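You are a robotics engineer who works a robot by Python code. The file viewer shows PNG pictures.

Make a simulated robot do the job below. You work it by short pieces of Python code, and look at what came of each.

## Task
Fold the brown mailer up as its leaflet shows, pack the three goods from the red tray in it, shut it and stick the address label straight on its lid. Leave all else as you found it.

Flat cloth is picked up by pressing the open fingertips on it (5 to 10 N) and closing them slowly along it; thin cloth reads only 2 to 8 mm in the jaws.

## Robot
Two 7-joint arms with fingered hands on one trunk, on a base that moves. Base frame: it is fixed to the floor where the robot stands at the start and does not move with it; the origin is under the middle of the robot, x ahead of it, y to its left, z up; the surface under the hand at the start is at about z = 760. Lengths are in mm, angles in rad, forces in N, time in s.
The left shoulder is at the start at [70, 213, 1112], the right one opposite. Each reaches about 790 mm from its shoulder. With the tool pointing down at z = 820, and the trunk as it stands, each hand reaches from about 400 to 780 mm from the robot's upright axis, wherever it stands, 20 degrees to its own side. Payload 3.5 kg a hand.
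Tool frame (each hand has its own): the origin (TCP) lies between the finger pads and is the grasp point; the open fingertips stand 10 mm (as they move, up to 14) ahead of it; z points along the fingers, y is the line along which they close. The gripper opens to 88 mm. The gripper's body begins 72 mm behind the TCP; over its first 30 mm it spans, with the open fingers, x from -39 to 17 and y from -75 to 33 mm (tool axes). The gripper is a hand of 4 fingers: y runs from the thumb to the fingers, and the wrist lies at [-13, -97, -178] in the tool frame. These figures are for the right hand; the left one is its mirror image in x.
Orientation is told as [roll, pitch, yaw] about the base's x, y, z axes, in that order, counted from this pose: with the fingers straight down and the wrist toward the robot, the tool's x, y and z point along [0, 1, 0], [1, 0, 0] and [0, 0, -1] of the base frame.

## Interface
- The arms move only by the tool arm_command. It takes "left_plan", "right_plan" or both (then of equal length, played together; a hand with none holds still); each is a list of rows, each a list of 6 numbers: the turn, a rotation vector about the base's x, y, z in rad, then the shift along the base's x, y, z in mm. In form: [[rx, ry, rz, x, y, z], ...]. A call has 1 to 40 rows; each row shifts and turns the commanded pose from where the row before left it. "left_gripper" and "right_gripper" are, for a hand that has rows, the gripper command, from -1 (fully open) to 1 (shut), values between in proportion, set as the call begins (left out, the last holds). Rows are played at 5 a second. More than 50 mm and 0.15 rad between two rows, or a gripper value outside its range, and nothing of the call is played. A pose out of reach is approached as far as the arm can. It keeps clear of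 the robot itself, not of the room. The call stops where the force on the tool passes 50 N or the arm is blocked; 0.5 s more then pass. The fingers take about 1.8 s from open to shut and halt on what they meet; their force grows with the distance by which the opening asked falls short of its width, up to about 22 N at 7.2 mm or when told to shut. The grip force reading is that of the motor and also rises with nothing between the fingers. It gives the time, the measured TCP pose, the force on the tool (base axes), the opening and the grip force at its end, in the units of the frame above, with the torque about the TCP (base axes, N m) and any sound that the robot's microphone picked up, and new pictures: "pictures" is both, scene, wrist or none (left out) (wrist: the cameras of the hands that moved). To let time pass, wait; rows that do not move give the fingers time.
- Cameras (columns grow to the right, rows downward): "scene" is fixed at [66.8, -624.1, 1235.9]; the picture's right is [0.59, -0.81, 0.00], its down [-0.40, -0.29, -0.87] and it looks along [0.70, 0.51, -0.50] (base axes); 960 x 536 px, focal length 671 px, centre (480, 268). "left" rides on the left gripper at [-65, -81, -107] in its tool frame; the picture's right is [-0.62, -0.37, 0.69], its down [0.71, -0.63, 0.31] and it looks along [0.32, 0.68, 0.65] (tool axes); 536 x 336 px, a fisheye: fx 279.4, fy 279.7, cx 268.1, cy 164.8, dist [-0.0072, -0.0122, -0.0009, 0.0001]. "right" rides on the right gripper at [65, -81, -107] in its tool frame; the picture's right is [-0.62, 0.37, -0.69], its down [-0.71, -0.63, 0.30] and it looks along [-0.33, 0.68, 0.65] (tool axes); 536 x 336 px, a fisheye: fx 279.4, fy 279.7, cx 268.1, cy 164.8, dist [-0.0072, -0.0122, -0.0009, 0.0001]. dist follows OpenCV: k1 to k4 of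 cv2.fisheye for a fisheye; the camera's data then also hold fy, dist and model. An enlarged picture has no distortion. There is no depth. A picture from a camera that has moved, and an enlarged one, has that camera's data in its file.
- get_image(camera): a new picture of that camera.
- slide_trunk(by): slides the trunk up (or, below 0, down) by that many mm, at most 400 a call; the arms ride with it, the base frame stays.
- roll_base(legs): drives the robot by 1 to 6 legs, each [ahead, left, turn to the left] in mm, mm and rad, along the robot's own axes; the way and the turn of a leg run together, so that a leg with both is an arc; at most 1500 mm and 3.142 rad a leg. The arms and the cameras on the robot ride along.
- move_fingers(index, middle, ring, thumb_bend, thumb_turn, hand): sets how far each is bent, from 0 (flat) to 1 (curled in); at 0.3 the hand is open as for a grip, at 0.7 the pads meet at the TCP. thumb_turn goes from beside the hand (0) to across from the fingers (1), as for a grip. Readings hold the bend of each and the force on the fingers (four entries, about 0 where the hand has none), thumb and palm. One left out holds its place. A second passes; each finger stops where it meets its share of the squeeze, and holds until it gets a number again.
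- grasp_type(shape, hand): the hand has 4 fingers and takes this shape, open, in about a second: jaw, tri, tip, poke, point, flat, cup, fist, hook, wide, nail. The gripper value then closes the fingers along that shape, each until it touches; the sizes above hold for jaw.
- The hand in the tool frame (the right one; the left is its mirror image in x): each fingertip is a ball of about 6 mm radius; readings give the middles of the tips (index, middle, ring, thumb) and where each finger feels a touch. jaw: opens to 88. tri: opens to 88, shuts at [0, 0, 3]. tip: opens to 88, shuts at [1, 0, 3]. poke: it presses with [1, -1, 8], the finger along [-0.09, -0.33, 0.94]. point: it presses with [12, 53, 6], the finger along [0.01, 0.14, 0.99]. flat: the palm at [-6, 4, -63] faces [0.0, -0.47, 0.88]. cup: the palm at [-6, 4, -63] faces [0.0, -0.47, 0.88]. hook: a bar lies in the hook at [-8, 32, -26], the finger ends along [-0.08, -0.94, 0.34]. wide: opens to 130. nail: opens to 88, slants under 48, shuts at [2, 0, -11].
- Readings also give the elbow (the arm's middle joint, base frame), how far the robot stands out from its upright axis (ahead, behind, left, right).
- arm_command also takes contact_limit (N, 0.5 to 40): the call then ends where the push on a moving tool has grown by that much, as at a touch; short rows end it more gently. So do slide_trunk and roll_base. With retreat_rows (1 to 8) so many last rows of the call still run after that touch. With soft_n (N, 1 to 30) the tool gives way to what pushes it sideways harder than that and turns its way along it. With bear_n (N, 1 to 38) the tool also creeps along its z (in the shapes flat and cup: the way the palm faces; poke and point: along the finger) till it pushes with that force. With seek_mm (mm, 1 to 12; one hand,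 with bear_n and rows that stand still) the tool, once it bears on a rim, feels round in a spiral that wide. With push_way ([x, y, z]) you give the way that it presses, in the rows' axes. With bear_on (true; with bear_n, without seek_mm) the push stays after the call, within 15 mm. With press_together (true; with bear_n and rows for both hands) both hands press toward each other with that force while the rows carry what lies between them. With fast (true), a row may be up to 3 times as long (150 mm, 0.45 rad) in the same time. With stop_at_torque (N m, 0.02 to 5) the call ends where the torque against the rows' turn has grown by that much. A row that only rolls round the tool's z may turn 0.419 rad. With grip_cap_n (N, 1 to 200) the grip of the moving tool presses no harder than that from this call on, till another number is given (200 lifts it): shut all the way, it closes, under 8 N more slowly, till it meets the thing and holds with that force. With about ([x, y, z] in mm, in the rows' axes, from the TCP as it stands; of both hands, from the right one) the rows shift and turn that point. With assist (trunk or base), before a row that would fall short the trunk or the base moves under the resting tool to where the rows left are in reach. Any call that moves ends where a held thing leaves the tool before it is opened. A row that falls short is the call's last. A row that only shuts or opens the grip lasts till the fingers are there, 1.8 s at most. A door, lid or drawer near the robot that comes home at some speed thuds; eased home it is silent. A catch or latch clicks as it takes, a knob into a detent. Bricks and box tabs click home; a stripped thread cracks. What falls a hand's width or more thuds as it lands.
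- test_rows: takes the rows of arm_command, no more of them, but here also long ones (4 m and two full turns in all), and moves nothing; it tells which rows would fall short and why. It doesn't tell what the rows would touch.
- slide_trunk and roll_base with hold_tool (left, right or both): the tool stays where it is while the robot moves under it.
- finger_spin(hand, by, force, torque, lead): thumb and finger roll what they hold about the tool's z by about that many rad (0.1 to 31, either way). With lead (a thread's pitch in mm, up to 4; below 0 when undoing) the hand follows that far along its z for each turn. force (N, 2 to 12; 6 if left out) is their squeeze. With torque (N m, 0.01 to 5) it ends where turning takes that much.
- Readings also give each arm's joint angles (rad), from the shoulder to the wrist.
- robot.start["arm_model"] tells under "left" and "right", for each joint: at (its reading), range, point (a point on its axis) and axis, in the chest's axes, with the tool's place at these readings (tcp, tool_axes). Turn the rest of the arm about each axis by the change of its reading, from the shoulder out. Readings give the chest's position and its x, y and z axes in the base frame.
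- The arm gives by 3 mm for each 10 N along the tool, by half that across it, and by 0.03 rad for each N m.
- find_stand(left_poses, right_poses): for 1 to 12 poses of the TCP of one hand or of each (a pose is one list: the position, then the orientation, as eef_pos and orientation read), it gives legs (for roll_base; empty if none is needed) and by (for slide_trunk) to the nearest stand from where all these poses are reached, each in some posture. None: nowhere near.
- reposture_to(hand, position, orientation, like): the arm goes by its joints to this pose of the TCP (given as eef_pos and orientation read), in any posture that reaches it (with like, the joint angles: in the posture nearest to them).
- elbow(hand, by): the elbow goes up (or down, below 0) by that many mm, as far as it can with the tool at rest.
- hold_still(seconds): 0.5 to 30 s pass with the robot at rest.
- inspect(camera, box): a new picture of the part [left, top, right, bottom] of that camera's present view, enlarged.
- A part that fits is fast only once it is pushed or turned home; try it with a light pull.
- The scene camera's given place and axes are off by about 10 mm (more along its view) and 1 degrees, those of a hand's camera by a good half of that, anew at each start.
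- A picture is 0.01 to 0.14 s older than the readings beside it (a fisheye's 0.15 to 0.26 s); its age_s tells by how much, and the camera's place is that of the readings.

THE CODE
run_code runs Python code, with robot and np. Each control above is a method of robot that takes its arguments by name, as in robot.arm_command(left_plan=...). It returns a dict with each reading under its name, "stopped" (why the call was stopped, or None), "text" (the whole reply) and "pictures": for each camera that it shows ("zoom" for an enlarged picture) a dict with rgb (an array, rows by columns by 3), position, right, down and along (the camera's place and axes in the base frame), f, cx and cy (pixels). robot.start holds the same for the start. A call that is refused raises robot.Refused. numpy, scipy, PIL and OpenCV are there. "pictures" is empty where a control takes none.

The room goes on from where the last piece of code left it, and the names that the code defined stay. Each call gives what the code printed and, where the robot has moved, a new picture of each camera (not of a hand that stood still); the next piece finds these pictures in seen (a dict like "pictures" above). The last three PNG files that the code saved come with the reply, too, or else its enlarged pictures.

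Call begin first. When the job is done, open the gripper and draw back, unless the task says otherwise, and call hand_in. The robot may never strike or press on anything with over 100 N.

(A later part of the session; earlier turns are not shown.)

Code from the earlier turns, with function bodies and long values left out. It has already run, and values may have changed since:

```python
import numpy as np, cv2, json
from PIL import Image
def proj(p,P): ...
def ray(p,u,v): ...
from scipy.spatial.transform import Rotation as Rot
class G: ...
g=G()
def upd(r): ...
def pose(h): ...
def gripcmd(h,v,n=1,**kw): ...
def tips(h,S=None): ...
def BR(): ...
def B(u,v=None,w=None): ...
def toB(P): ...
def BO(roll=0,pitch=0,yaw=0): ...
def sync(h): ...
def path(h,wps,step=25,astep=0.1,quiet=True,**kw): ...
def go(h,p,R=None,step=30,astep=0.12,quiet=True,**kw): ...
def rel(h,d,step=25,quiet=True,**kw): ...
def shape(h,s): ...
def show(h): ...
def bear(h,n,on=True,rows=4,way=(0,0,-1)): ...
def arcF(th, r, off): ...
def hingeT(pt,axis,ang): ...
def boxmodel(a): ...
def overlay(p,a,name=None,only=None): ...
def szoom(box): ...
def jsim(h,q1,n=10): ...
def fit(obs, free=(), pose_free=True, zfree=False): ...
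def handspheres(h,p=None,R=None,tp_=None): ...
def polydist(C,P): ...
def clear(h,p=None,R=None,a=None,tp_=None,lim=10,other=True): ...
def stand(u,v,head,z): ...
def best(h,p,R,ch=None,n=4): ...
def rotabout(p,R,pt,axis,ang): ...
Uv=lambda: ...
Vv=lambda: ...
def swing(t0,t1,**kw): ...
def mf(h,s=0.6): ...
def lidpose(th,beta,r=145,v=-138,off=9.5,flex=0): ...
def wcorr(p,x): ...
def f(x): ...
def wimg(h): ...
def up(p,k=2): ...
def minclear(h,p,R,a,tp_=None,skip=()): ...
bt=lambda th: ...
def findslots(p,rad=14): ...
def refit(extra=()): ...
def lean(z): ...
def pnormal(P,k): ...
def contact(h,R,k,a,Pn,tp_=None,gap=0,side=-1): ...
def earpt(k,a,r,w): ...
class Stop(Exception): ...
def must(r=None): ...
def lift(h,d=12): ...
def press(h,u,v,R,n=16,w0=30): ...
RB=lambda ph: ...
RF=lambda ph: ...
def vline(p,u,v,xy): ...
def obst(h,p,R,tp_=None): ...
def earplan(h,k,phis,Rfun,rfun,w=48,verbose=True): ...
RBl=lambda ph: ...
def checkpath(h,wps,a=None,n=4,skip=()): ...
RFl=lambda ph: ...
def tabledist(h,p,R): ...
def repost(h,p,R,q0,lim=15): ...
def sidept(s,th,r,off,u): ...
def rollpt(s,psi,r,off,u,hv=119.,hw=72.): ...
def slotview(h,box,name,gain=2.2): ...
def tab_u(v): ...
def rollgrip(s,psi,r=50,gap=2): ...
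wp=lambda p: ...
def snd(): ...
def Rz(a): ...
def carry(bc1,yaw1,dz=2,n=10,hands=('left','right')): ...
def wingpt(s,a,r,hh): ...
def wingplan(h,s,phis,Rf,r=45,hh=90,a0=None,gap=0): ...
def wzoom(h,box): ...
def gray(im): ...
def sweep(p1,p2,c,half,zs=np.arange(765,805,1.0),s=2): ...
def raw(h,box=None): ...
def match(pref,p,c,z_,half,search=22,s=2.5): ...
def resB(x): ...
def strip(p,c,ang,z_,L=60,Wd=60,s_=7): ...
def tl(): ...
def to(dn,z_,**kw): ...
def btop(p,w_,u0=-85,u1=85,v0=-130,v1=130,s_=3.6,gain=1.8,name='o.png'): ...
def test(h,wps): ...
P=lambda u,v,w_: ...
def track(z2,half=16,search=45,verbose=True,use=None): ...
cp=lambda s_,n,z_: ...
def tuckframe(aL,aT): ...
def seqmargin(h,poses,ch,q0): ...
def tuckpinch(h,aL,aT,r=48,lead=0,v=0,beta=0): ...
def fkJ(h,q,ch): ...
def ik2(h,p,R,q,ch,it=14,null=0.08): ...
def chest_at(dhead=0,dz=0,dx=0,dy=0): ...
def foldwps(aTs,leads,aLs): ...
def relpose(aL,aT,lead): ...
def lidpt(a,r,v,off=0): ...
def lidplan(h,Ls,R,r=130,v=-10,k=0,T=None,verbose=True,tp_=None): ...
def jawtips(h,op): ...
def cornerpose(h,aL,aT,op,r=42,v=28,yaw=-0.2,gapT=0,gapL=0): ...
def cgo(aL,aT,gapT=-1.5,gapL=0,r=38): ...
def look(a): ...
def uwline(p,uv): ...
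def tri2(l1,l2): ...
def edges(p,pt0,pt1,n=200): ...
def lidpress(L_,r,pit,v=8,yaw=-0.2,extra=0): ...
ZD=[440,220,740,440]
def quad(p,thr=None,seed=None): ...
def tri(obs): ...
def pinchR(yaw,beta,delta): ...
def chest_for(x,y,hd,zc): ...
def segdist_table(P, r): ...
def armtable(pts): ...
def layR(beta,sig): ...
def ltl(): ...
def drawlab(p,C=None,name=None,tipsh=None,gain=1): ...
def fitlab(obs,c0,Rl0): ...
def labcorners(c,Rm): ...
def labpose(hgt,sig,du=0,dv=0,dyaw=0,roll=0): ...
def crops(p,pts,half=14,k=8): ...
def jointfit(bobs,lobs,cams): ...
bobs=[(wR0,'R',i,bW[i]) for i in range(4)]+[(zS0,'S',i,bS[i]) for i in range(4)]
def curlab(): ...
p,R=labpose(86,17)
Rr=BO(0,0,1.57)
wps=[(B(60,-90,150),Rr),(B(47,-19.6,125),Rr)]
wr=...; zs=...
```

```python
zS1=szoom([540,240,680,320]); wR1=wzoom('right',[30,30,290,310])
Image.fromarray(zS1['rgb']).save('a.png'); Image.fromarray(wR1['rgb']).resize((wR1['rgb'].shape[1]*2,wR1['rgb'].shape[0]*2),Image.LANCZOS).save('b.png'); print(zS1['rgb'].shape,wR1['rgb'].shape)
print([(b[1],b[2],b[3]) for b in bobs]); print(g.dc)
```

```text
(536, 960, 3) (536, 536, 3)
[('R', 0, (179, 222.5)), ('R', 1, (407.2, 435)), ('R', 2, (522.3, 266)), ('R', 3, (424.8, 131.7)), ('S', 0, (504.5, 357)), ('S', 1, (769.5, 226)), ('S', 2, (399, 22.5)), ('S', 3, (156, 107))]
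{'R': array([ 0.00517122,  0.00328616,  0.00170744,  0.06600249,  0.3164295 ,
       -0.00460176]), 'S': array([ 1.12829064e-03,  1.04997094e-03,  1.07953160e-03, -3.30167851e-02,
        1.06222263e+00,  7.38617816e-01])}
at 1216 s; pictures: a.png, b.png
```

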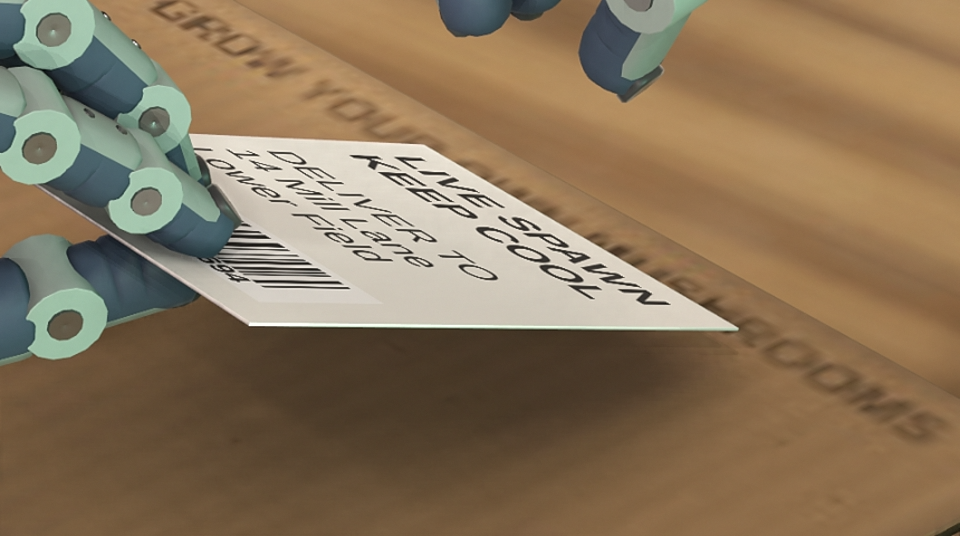

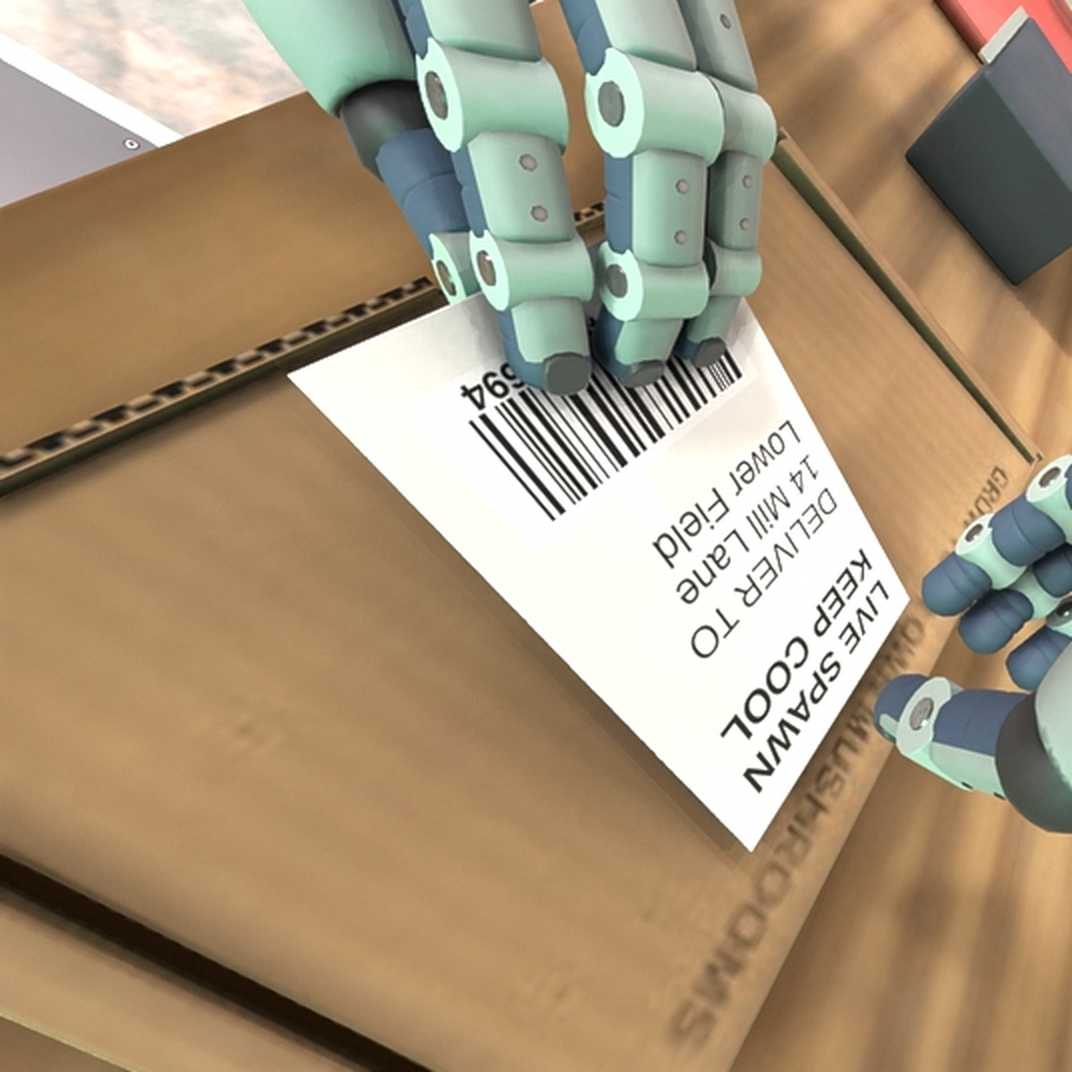

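```python
lobs=[(zS1,'S','FR',(249.5,323.5)),(zS1,'S','BR',(739,328)),(zS1,'S','BL',(424.5,144.5)),
      (wR1,'R','FR',(287/2-.25,375/2-.25)),(wR1,'R','BR',(751.5/2-.25,852/2-.25)),(wR1,'R','BL',(909.5/2-.25,601/2-.25))]
keep=(g.bc.copy(),g.byaw,g.lab)
jointfit(bobs,lobs,['R','S'])
print(g.dc)
# straightness directly: back-project lines in the same picture
pc=wcorr(wR1,g.dc['R'])
for nm,pts,w_ in (('frontwall top',[(0,455),(200,372),(420,284)],73),('lid back',[(735,1068),(830,860),(873,755)],73),('right wall inner',[(0,885),(200,985),(370,1070)],73),('left wall inner',[(785,140),(1030,460)],73)):
    print(nm,[btop(pc,w_) if False else None for _ in []])
    for x,y in pts:
        d=ray(pc,(x/2,y/2)); d=d[-1] if isinstance(d,tuple) else d
        t_=(g.bc[2]+w_-pc['position'][2])/d[2]; print('   ',toB(pc['position']+t_*d).round(1))
```

```text
rms 0.245 box [ 654.  -328.9  763. ] -19.69 dims [ 0.5 -0.4 -0.4]
label corners [[-53.2, 16.6, 120.1], [-55.1, -59.4, 120.1], [52.2, -62.1, 81.7], [54.1, 13.9, 81.7]] rpy [-0.   19.69 -1.44]
{'R': array([ 0.0032908 ,  0.00360651,  0.00146051,  0.76374749, -0.08923284,
       -0.31866295]), 'S': array([1.53875107e-03, 1.18348971e-03, 2.49244876e-03, 1.20453454e-02,
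       1.31265469e+00, 8.84187969e-01])}
frontwall top []
Traceback (most recent call last):
  File "code213", line 11, in <module>
    d=ray(pc,(x/2,y/2)); d=d[-1] if isinstance(d,tuple) else d
TypeError: ray() missing 1 required positional argument: 'v'
at 1216 s; pictures: none, as the robot has not moved
```

```python
def bp(pc,x,y,w_):
    d=ray(pc,x,y); d=d[-1] if isinstance(d,tuple) else d
    t_=(g.bc[2]+w_-pc['position'][2])/d[2]; return toB(pc['position']+t_*d)
for nm,pts,w_ in (('frontwall top',[(0,452),(200,369),(420,281)],73),('lid back',[(735,1068),(830,860),(873,755)],73),('right wall inner',[(0,885),(200,985),(370,1070)],73),('left wall inner',[(785,140),(1030,460)],73)):
    print(nm,[bp(pc,x/2,y/2,w_).round(1).tolist() for x,y in pts])
im=drawlab(pc,curlab())
cs=np.array([B(78*a,123*b,73) for a,b in ((1,1),(1,-1),(-1,-1),(-1,1))])
p2=dict(pc); p2['rgb']=im; im=drawlab(p2,cs); Image.fromarray(im).resize((1072,1072),Image.LANCZOS).save('a.png')
```

```text
frontwall top [[-78.1, -76.1, 73.0], [-77.9, -51.4, 73.0], [-77.1, -12.2, 73.0]]
lid back [[78.1, -92.5, 73.0], [75.9, -51.3, 73.0], [73.0, -24.2, 73.0]]
right wall inner [[-32.1, -113.1, 73.0], [-6.2, -113.4, 73.0], [20.1, -113.8, 73.0]]
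left wall inner [[-72.9, 121.1, 73.0], [74.5, 115.4, 73.0]]
at 1216 s; pictures: a.png
```

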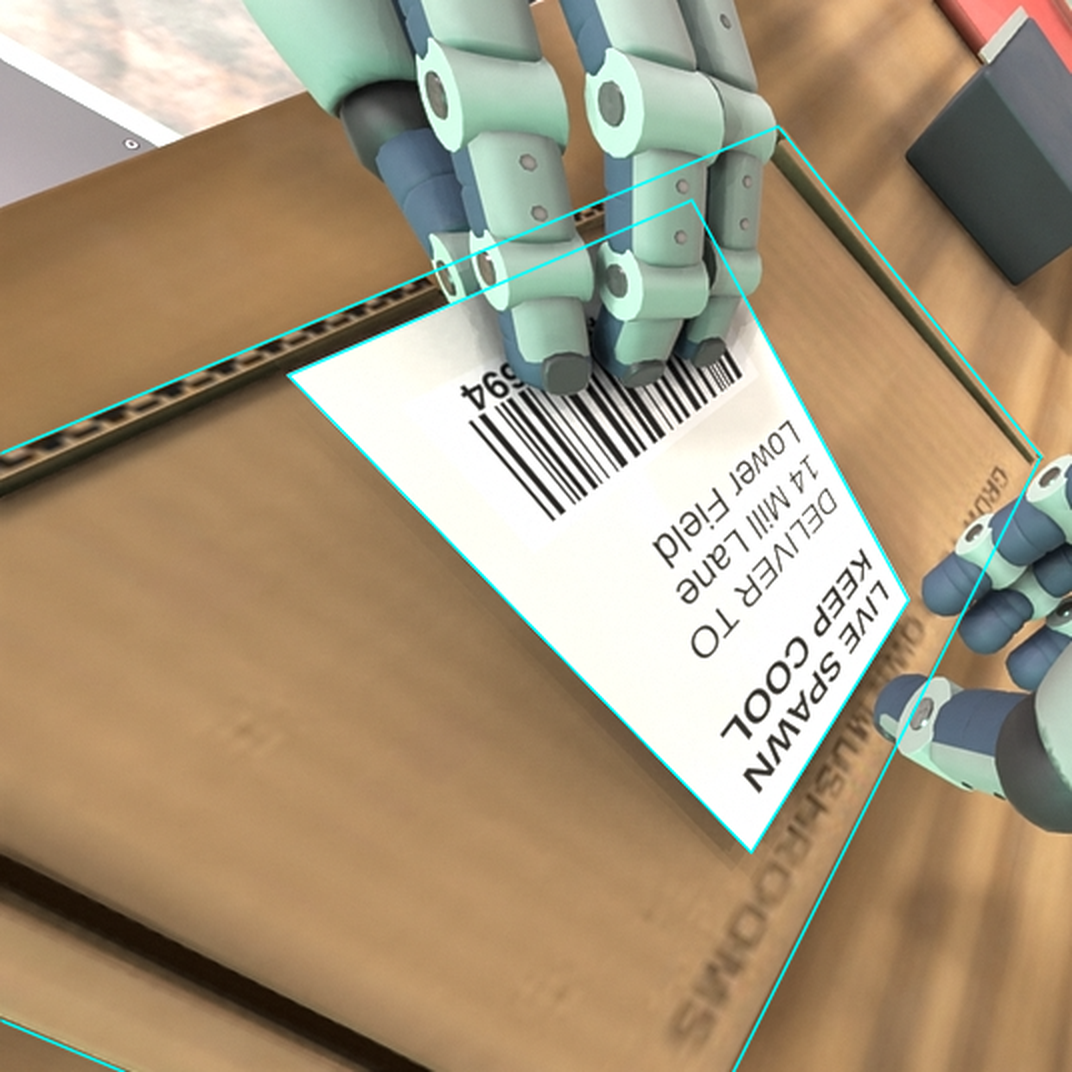

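```python
sync('left')
go('left',*labpose(83,18.5,dyaw=-0.007),step=4,astep=0.02); show('left'); print(toB(curlab()).round(1).tolist())
go('left',*labpose(76,17,dyaw=-0.007),step=4,astep=0.02); show('left'); print(toB(curlab()).round(1).tolist())
zS2=szoom([540,240,680,320]); wR2=wzoom('right',[30,30,290,310])
drawlab(wcorr(zS2,g.dc['S']),curlab(),'a.png'); im=drawlab(wcorr(wR2,g.dc['R']),curlab()); Image.fromarray(im).resize((1072,1072),Image.LANCZOS).save('b.png')
```

```text
l tcp [-40.8, -22.1, 115.4] tips [[-38.6, -27.9, 119.1], [-34.1, -15.5, 118.2], [-30.2, -1.3, 116.8], [-40.3, -23.0, 110.3]] F [0.2, -0.3, -0.6] ff [4.6, 0.4, 0.8, 0.0, 5.7, 0.0] w 0.0 q [0.29, 0.15, 1.63, 1.47, -0.89, -0.35, -2.71]
[[-51.4, 19.2, 119.4], [-52.1, -56.8, 118.9], [55.9, -57.6, 82.5], [56.6, 18.4, 83.0]]
l tcp [-43.0, -21.2, 106.8] tips [[-41.0, -26.9, 110.5], [-36.4, -14.6, 109.7], [-32.4, -0.4, 108.3], [-42.5, -22.1, 101.7]] F [-0.4, -0.4, -0.2] ff [4.6, 0.4, 0.9, 0.0, 5.7, 0.1] w 0.0 q [0.27, 0.13, 1.64, 1.39, -0.91, -0.43, -2.68]
[[-53.7, 20.1, 110.3], [-54.5, -55.9, 110.3], [54.4, -57.0, 76.5], [55.2, 19.0, 76.5]]
at 1217 s; pictures: scene, left, a.png, b.png
```

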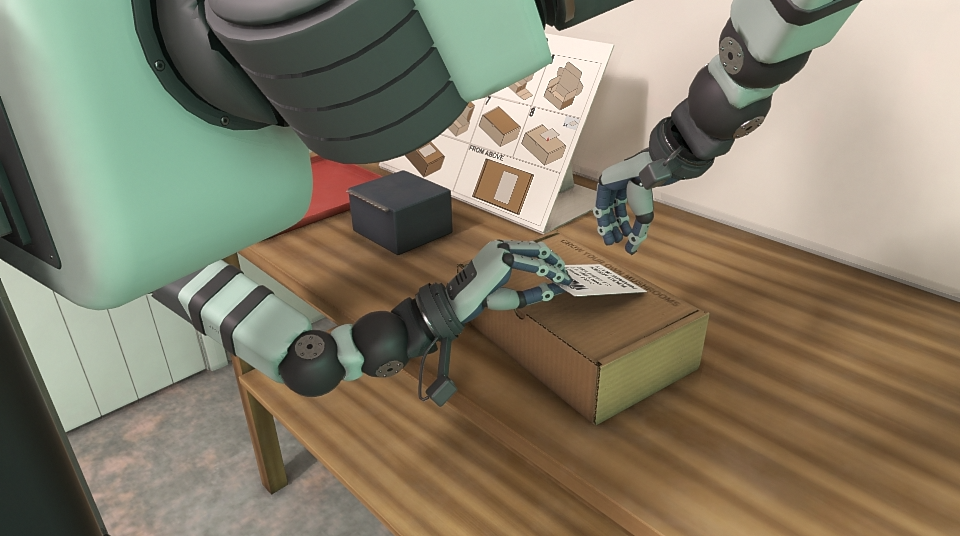

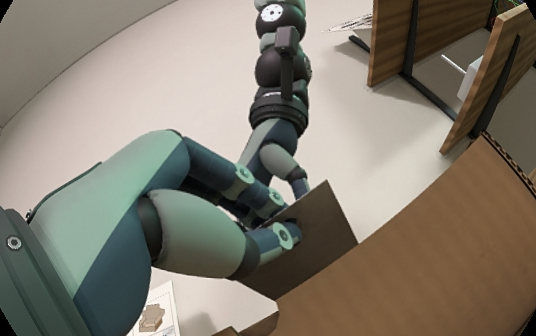

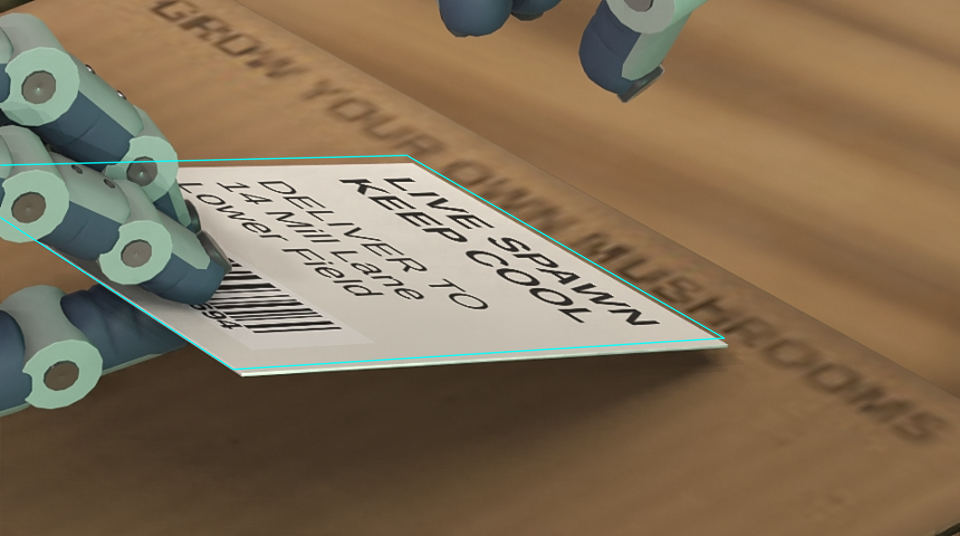

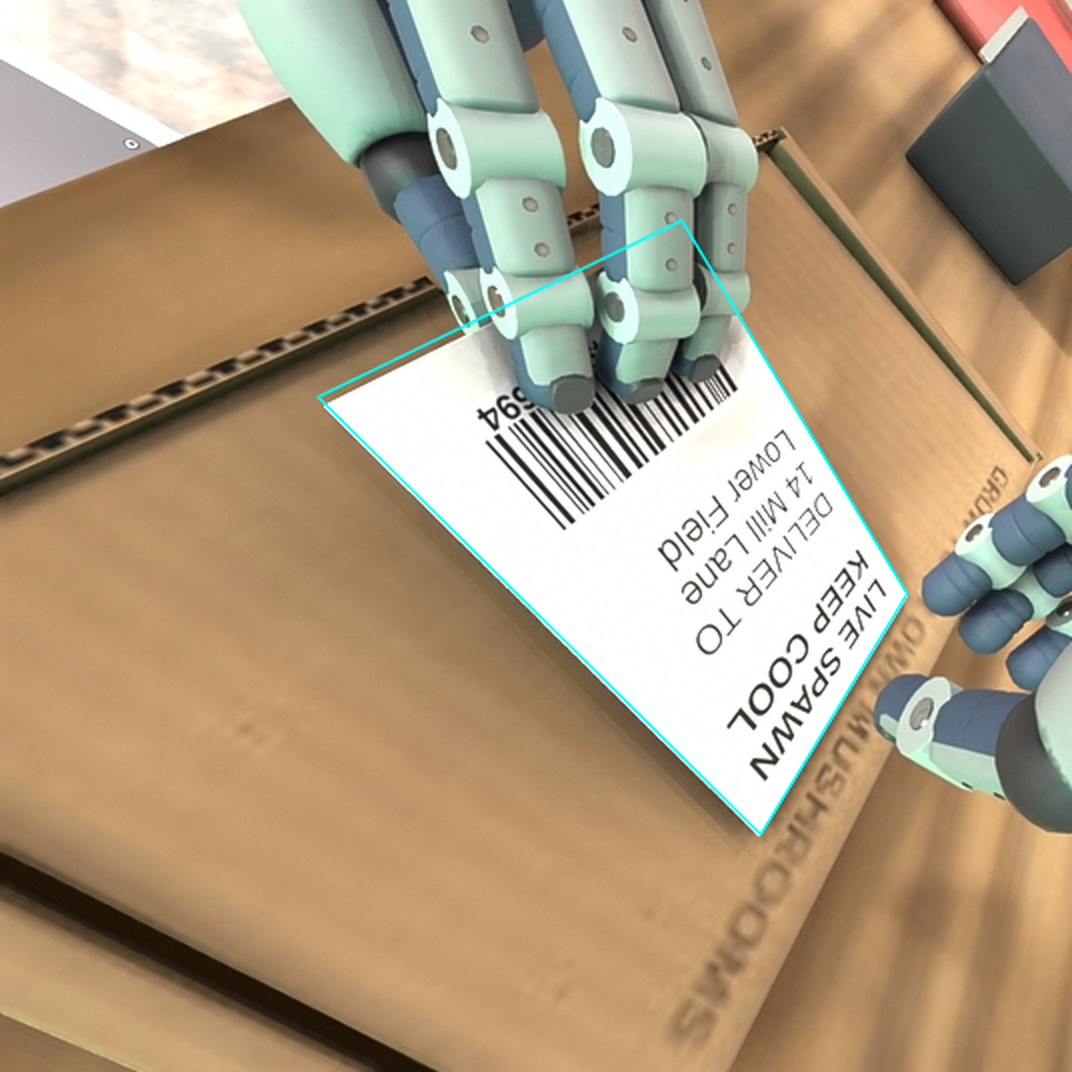

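```python
rel('left',(0.5,-0.3,-4),step=2); upd(robot.hold_still(seconds=0.6)); show('left'); print(toB(curlab()).round(1).tolist()); print(g.S['left_elbow'],g.S['left_mean force'])
zS2=szoom([540,240,680,320]); wR2=wzoom('right',[30,30,290,310])
drawlab(wcorr(zS2,g.dc['S']),curlab(),'a.png'); im=drawlab(wcorr(wR2,g.dc['R']),curlab()); Image.fromarray(im).resize((1072,1072),Image.LANCZOS).save('b.png')
def rect(pc,w_,u0=-90,u1=90,v0=-130,v1=130,k=4):
    vv,uu=np.meshgrid(np.arange(v1,v0,-1/k),np.arange(u1,u0,-1/k))
    P=g.bc+np.stack([uu,vv,np.full_like(uu,w_)],-1).reshape(-1,3)@BR().T
    uv=proj(pc,P).reshape(uu.shape+(2,)).astype(np.float32)
    return cv2.remap(np.ascontiguousarray(pc['rgb']),uv[...,0],uv[...,1],cv2.INTER_CUBIC)
im=rect(wcorr(wR2,g.dc['R']),73.5)
for u in (78,56.5,-78): cv2.line(im,(0,int((90-u)*4)),(1039,int((90-u)*4)),(0,255,255),1)
for v in (123,18.4,-57.6,-123): cv2.line(im,(int((130-v)*4),0),(int((130-v)*4),719),(0,255,255),1)
Image.fromarray(im).save('c.png')
```

```text
l tcp [-41.3, -22.6, 102.9] tips [[-39.3, -28.4, 106.7], [-34.7, -16.0, 105.8], [-31.4, -0.8, 104.4], [-41.6, -22.9, 98.0]] F [0.1, 0.9, 0.1] ff [4.5, 0.8, 1.0, 0.0, 6.2, 0.0] w 0.0 q [0.27, 0.12, 1.64, 1.37, -0.91, -0.44, -2.66]
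[[-51.8, 18.8, 106.3], [-52.9, -57.2, 106.4], [55.9, -58.9, 72.6], [57.1, 17.1, 72.5]]
[369.0, 44.8, 895.3] [0.22, -0.17, -0.18]
at 1219 s; pictures: scene, left, a.png, b.png, c.png
```

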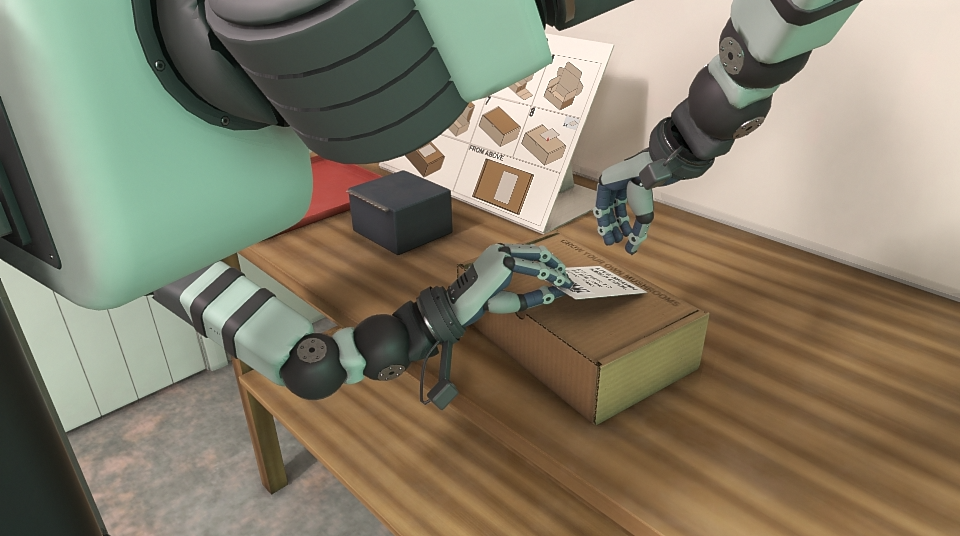

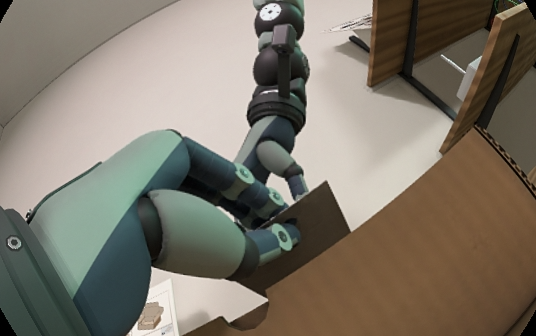

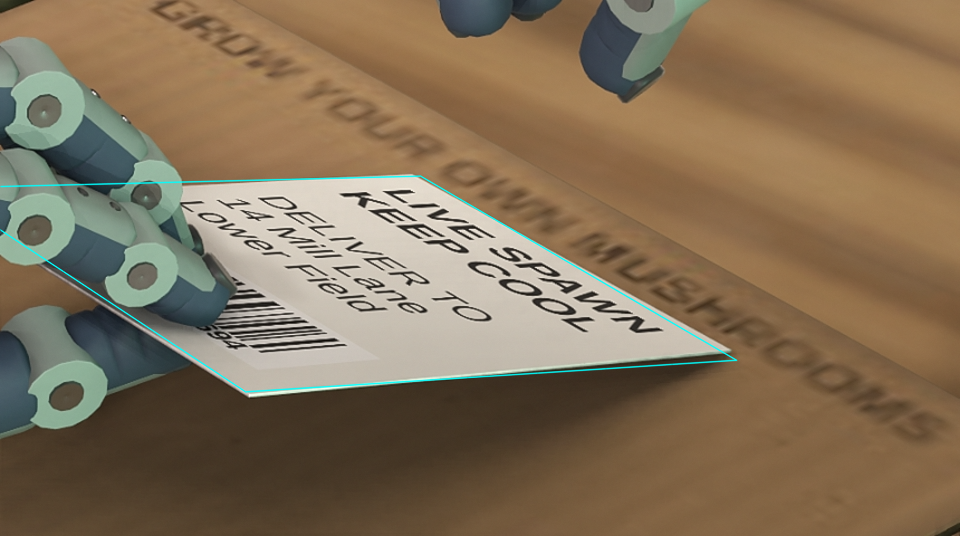

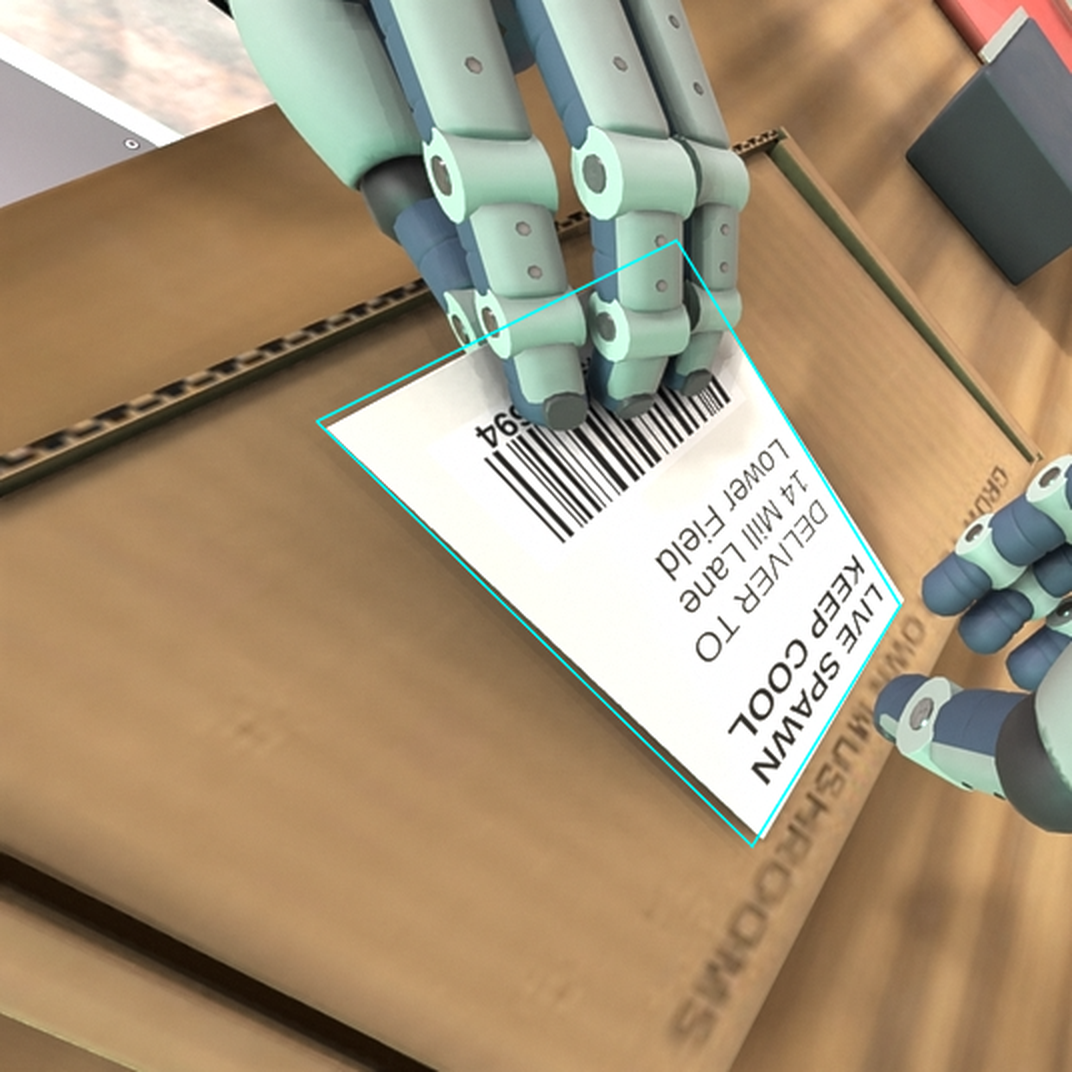

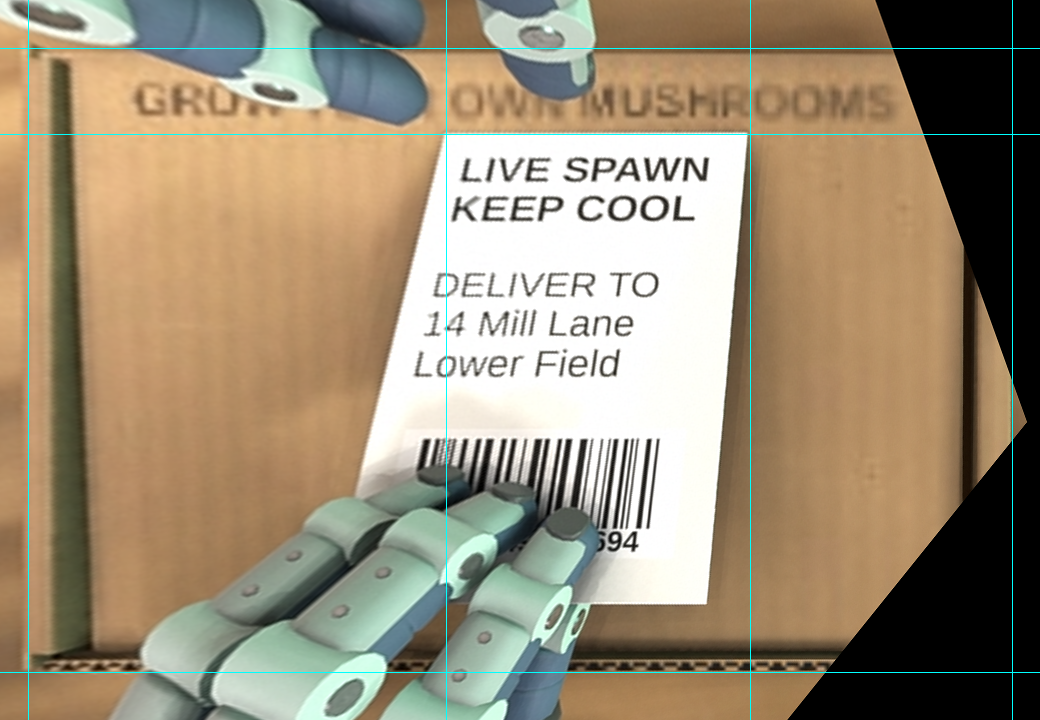

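```python
sync('right')
Rp=Rot.from_rotvec(Uv()*0.09).as_matrix()@BO(0,0,1.57)
go('right',B(46.5,-19.6,100),Rp,step=15); go('right',B(46.5,-19.6,90.5),Rp,step=4); show('right')
bear('right',3,rows=6); print(g.S['right_mean force'],g.S.get('right_touch')); show('left')
zS3=szoom([500,220,700,340]); Image.fromarray(zS3['rgb']).save('a.png')
wR3=wzoom('right',[30,30,310,330]); Image.fromarray(wR3['rgb']).resize((1072,1072),Image.LANCZOS).save('b.png')
```

```text
r tcp [46.8, -19.7, 92.2] tips [[41.5, -6.8, 89.8], [55.8, -4.9, 90.1], [70.1, -6.2, 93.6], [47.1, -33.3, 89.3]] F [-0.6, -0.1, 0.3] ff [0.0, 0.1, 0.0, 0.0, 0.1, 0.0] w 15.5 q [1.99, 0.77, 0.41, 1.79, -0.05, -0.3, -1.73]
r tcp [47.8, -20.4, 87.4] tips [[42.5, -7.5, 85.0], [56.8, -5.6, 85.3], [71.1, -6.8, 88.8], [48.1, -34.0, 84.5]] F [0.3, -0.8, 3.3] ff [0.0, 0.0, 0.0, 0.1, 3.6, 0.0] w 15.4 q [1.97, 0.77, 0.42, 1.78, -0.06, -0.3, -1.74]
[0.2, -0.14, 1.35] [None, None, None, [3.1, -17.6, 10.7]]
l tcp [-41.4, -22.5, 102.6] tips [[-39.4, -28.3, 106.4], [-35.1, -15.1, 105.6], [-31.5, -0.7, 104.1], [-41.4, -22.9, 96.0]] F [-0.6, -0.6, -0.2] ff [4.0, 0.8, 1.0, 0.0, 6.1, 0.0] w 0.0 q [0.26, 0.12, 1.64, 1.36, -0.91, -0.44, -2.66]
at 1222 s; pictures: scene, right, a.png, b.png
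```

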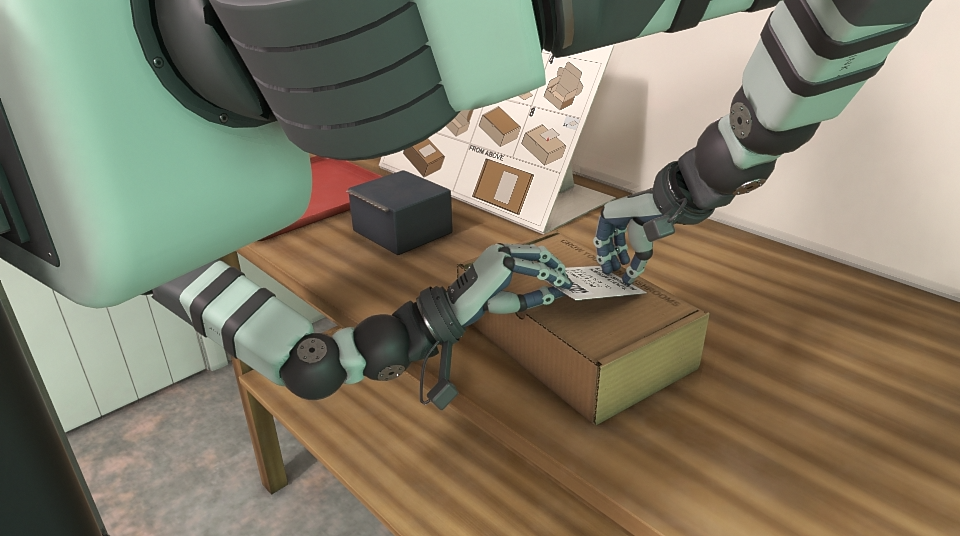

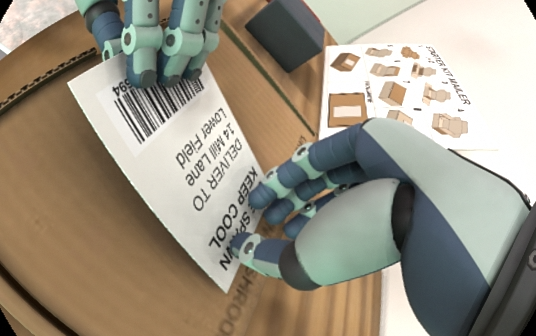

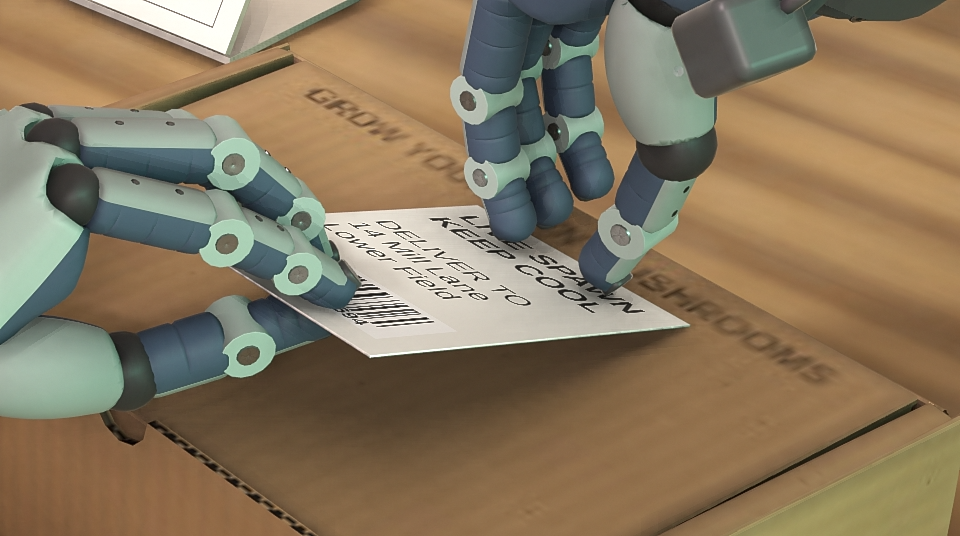

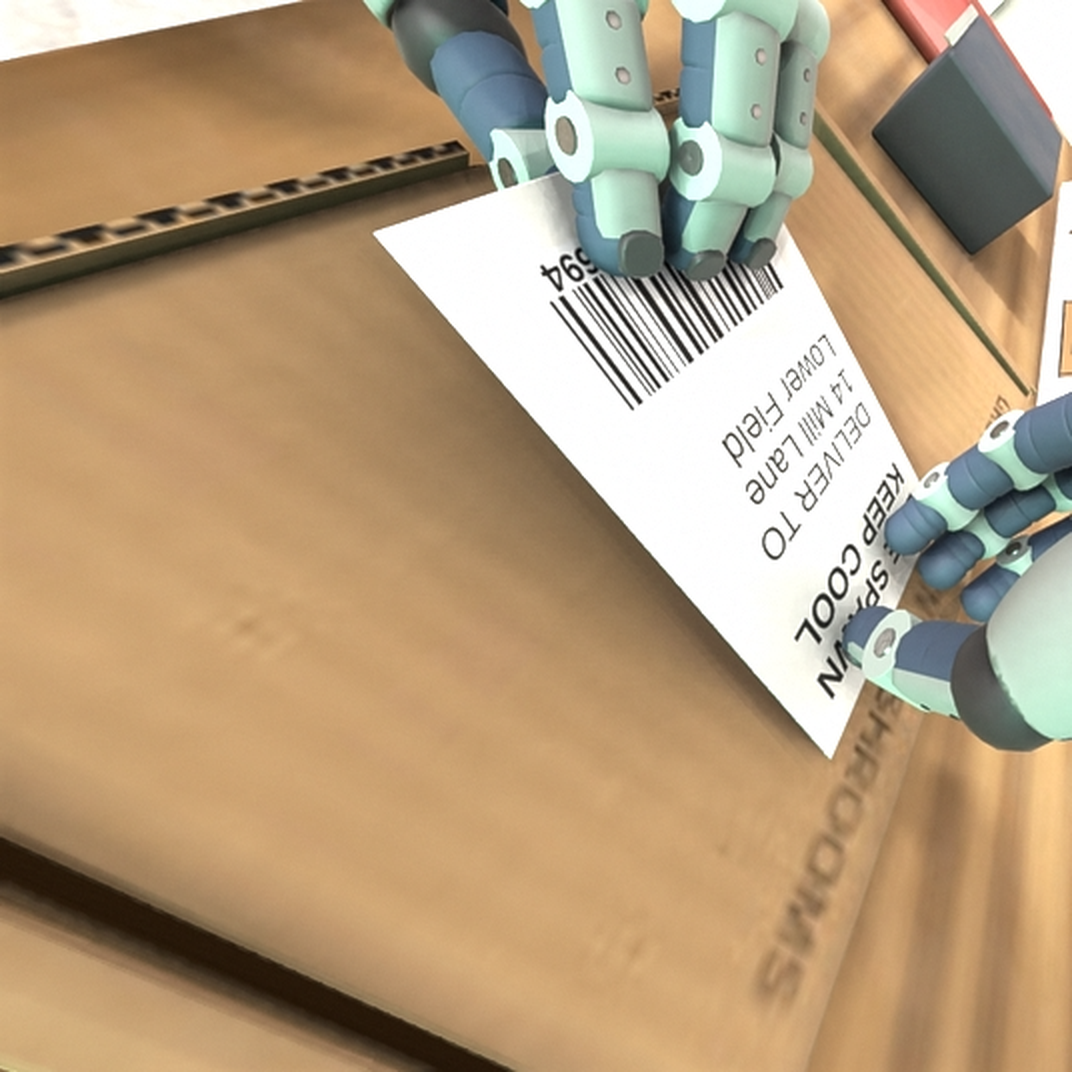

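```python
gripcmd('left',0.8,n=3); show('left'); show('right')
gripcmd('left',0.6,n=3); show('left'); show('right'); print(g.S['stopped'],g.S.get('left_touch'))
zS3=szoom([500,220,700,340]); Image.fromarray(zS3['rgb']).save('a.png')
wR3=wzoom('right',[30,30,310,330]); im=rect(wcorr(wR3,g.dc['R']),73.5)
def guides(im):
    for u in (78,56.5,-57.5,-78): cv2.line(im,(0,int((90-u)*4)),(1039,int((90-u)*4)),(0,255,255),1)
    for v in (123,18.4,-57.6,-123): cv2.line(im,(int((130-v)*4),0),(int((130-v)*4),719),(0,255,255),1)
    return im
Image.fromarray(guides(im)).save('b.png')
```

```text
l tcp [-41.2, -22.4, 103.1] tips [[-39.2, -28.1, 110.3], [-33.9, -15.9, 109.6], [-29.5, -1.5, 108.6], [-41.6, -22.6, 91.5]] F [-0.1, -0.3, -0.8] ff [0.1, 0.0, 0.1, 0.1, 0.4, 0.1] w 7.6 q [0.27, 0.12, 1.64, 1.36, -0.91, -0.44, -2.66]
r tcp [47.4, -20.4, 87.4] tips [[42.1, -7.5, 85.0], [56.4, -5.6, 85.3], [70.7, -6.8, 88.8], [47.7, -34.3, 82.8]] F [-0.3, 0.8, 2.0] ff [0.0, 0.0, 0.0, 0.1, 2.7, 0.1] w 14.8 q [1.97, 0.77, 0.41, 1.78, -0.05, -0.3, -1.74]
l tcp [-41.4, -22.5, 103.1] tips [[-37.6, -29.7, 116.8], [-31.8, -16.1, 116.8], [-28.2, -1.0, 118.0], [-43.3, -22.0, 85.8]] F [0.3, 0.3, -0.3] ff [0.0, 0.0, 0.0, 0.0, 0.2, 0.1] w 18.9 q [0.27, 0.12, 1.64, 1.36, -0.91, -0.44, -2.66]
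r tcp [46.5, -19.9, 86.2] tips [[41.2, -7.0, 83.8], [55.5, -5.1, 84.1], [69.8, -6.3, 87.6], [46.5, -34.4, 82.5]] F [0.1, 0.1, 2.9] ff [0.1, 0.0, 0.1, 0.0, 2.7, 0.1] w 16.3 q [1.97, 0.77, 0.41, 1.78, -0.06, -0.3, -1.74]
None [None, None, None, [-0.2, -11.5, 1.6]]
at 1225 s; pictures: scene, left, a.png, b.png
```

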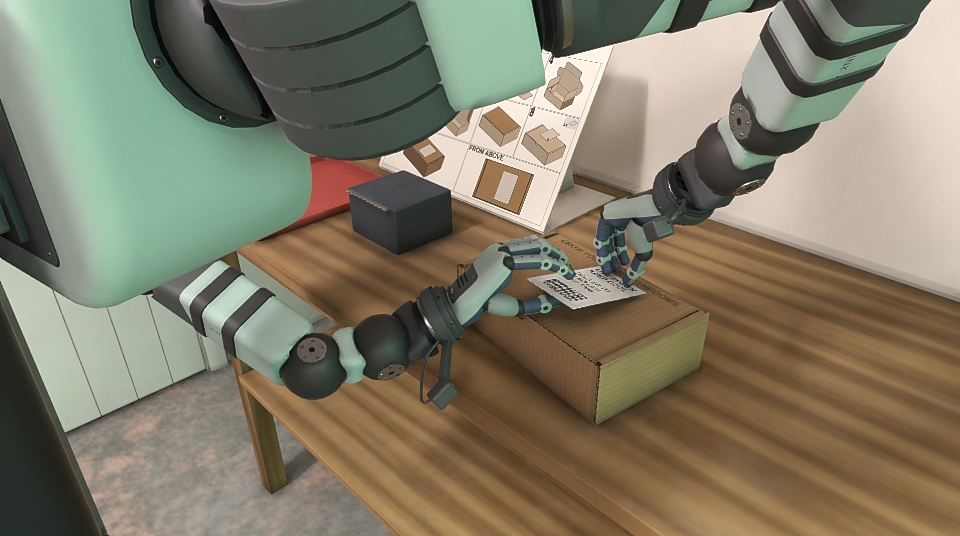

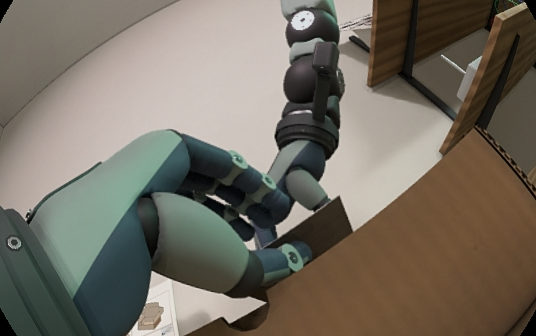

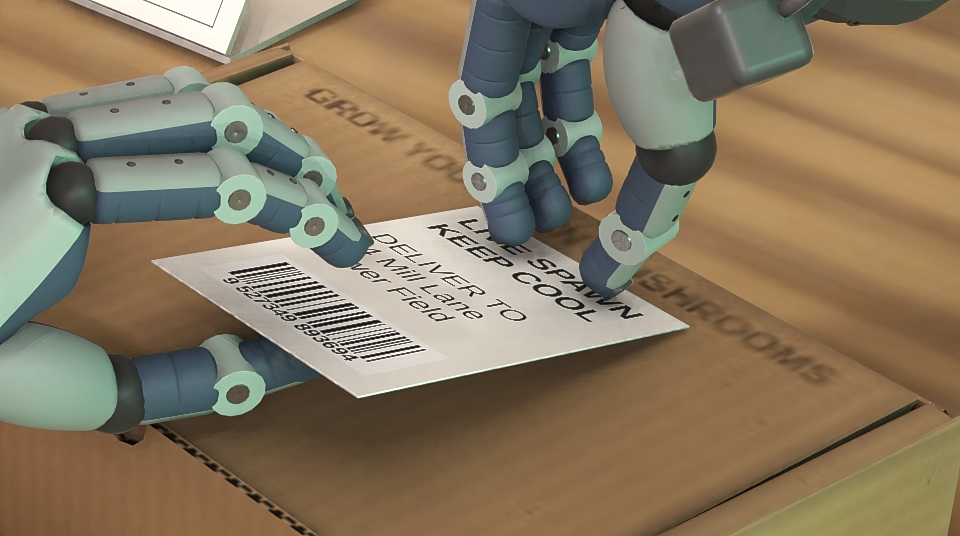

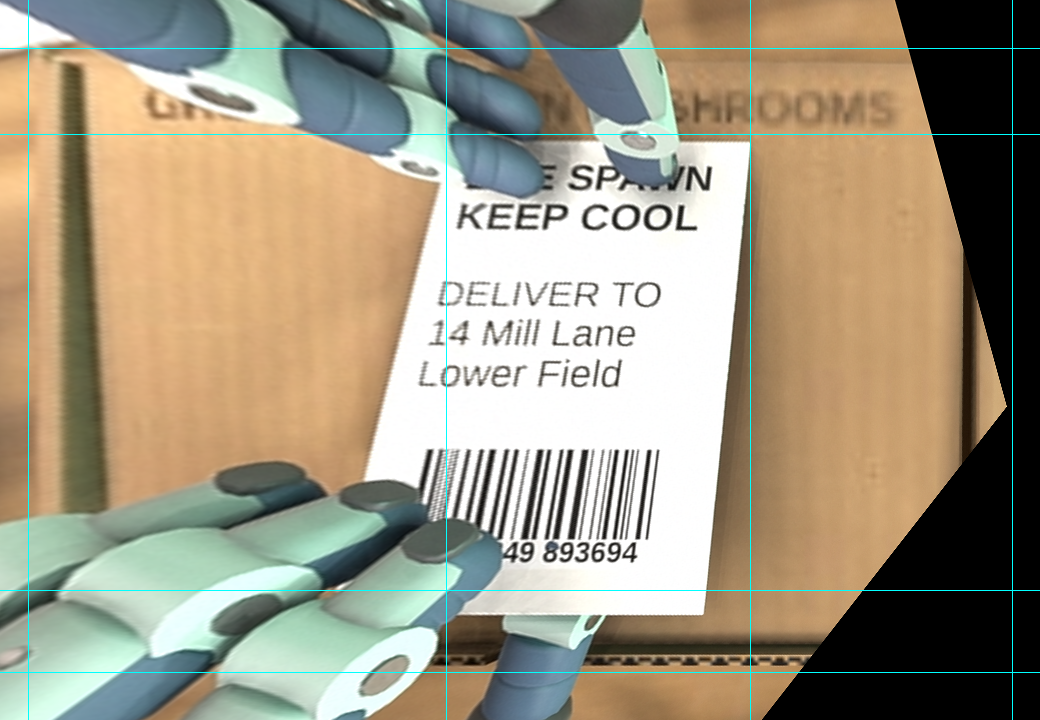

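```python
sync('left')
test('left',[(g.cmd['left'][0]+BR()@np.array([-30,0,0.]),None),(g.cmd['left'][0]+BR()@np.array([-45,0,30.]),None)])
rel('left',(-12,0,0),step=2); show('left'); show('right')
if g.ok:
    rel('left',(-16,0,0),step=2); show('left'); show('right')
zS3=szoom([500,220,700,340]); Image.fromarray(zS3['rgb']).save('a.png')
wR3=wzoom('right',[30,30,310,330]); Image.fromarray(guides(rect(wcorr(wR3,g.dc['R']),73))).save('b.png')
```

```text
every row is in reach
l tcp [-54.1, -20.4, 102.3] tips [[-50.4, -27.6, 116.0], [-44.5, -14.0, 116.0], [-40.9, 1.1, 117.2], [-56.1, -19.8, 85.0]] F [-0.0, -1.2, 0.0] ff [0.0, 0.0, 0.1, 0.1, 0.3, 0.0] w 18.5 q [0.24, 0.14, 1.65, 1.42, -0.9, -0.45, -2.7]
r tcp [46.5, -20.2, 86.2] tips [[41.2, -7.3, 83.8], [55.5, -5.4, 84.1], [69.8, -6.7, 87.6], [46.3, -34.2, 82.3]] F [-0.3, -1.0, 3.0] ff [0.0, 0.0, 0.0, 0.0, 2.4, 0.0] w 14.9 q [1.98, 0.77, 0.41, 1.78, -0.05, -0.3, -1.73]
l tcp [-70.9, -21.0, 104.0] tips [[-67.1, -28.3, 117.7], [-61.2, -14.7, 117.7], [-57.6, 0.4, 118.9], [-72.2, -20.8, 87.4]] F [-1.4, -0.1, 0.1] ff [0.0, 0.0, 0.0, 0.1, 0.0, 0.0] w 17.9 q [0.22, 0.17, 1.62, 1.46, -0.92, -0.45, -2.73]
r tcp [48.0, -20.9, 83.8] tips [[42.7, -7.9, 81.4], [57.0, -6.0, 81.7], [71.3, -7.3, 85.2], [48.0, -35.1, 80.7]] F [0.0, -0.9, 4.4] ff [0.1, 0.0, 0.1, 0.1, 4.2, 0.1] w 16.3 q [1.96, 0.76, 0.42, 1.78, -0.06, -0.3, -1.74]
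at 1229 s; pictures: scene, left, a.png, b.png
```

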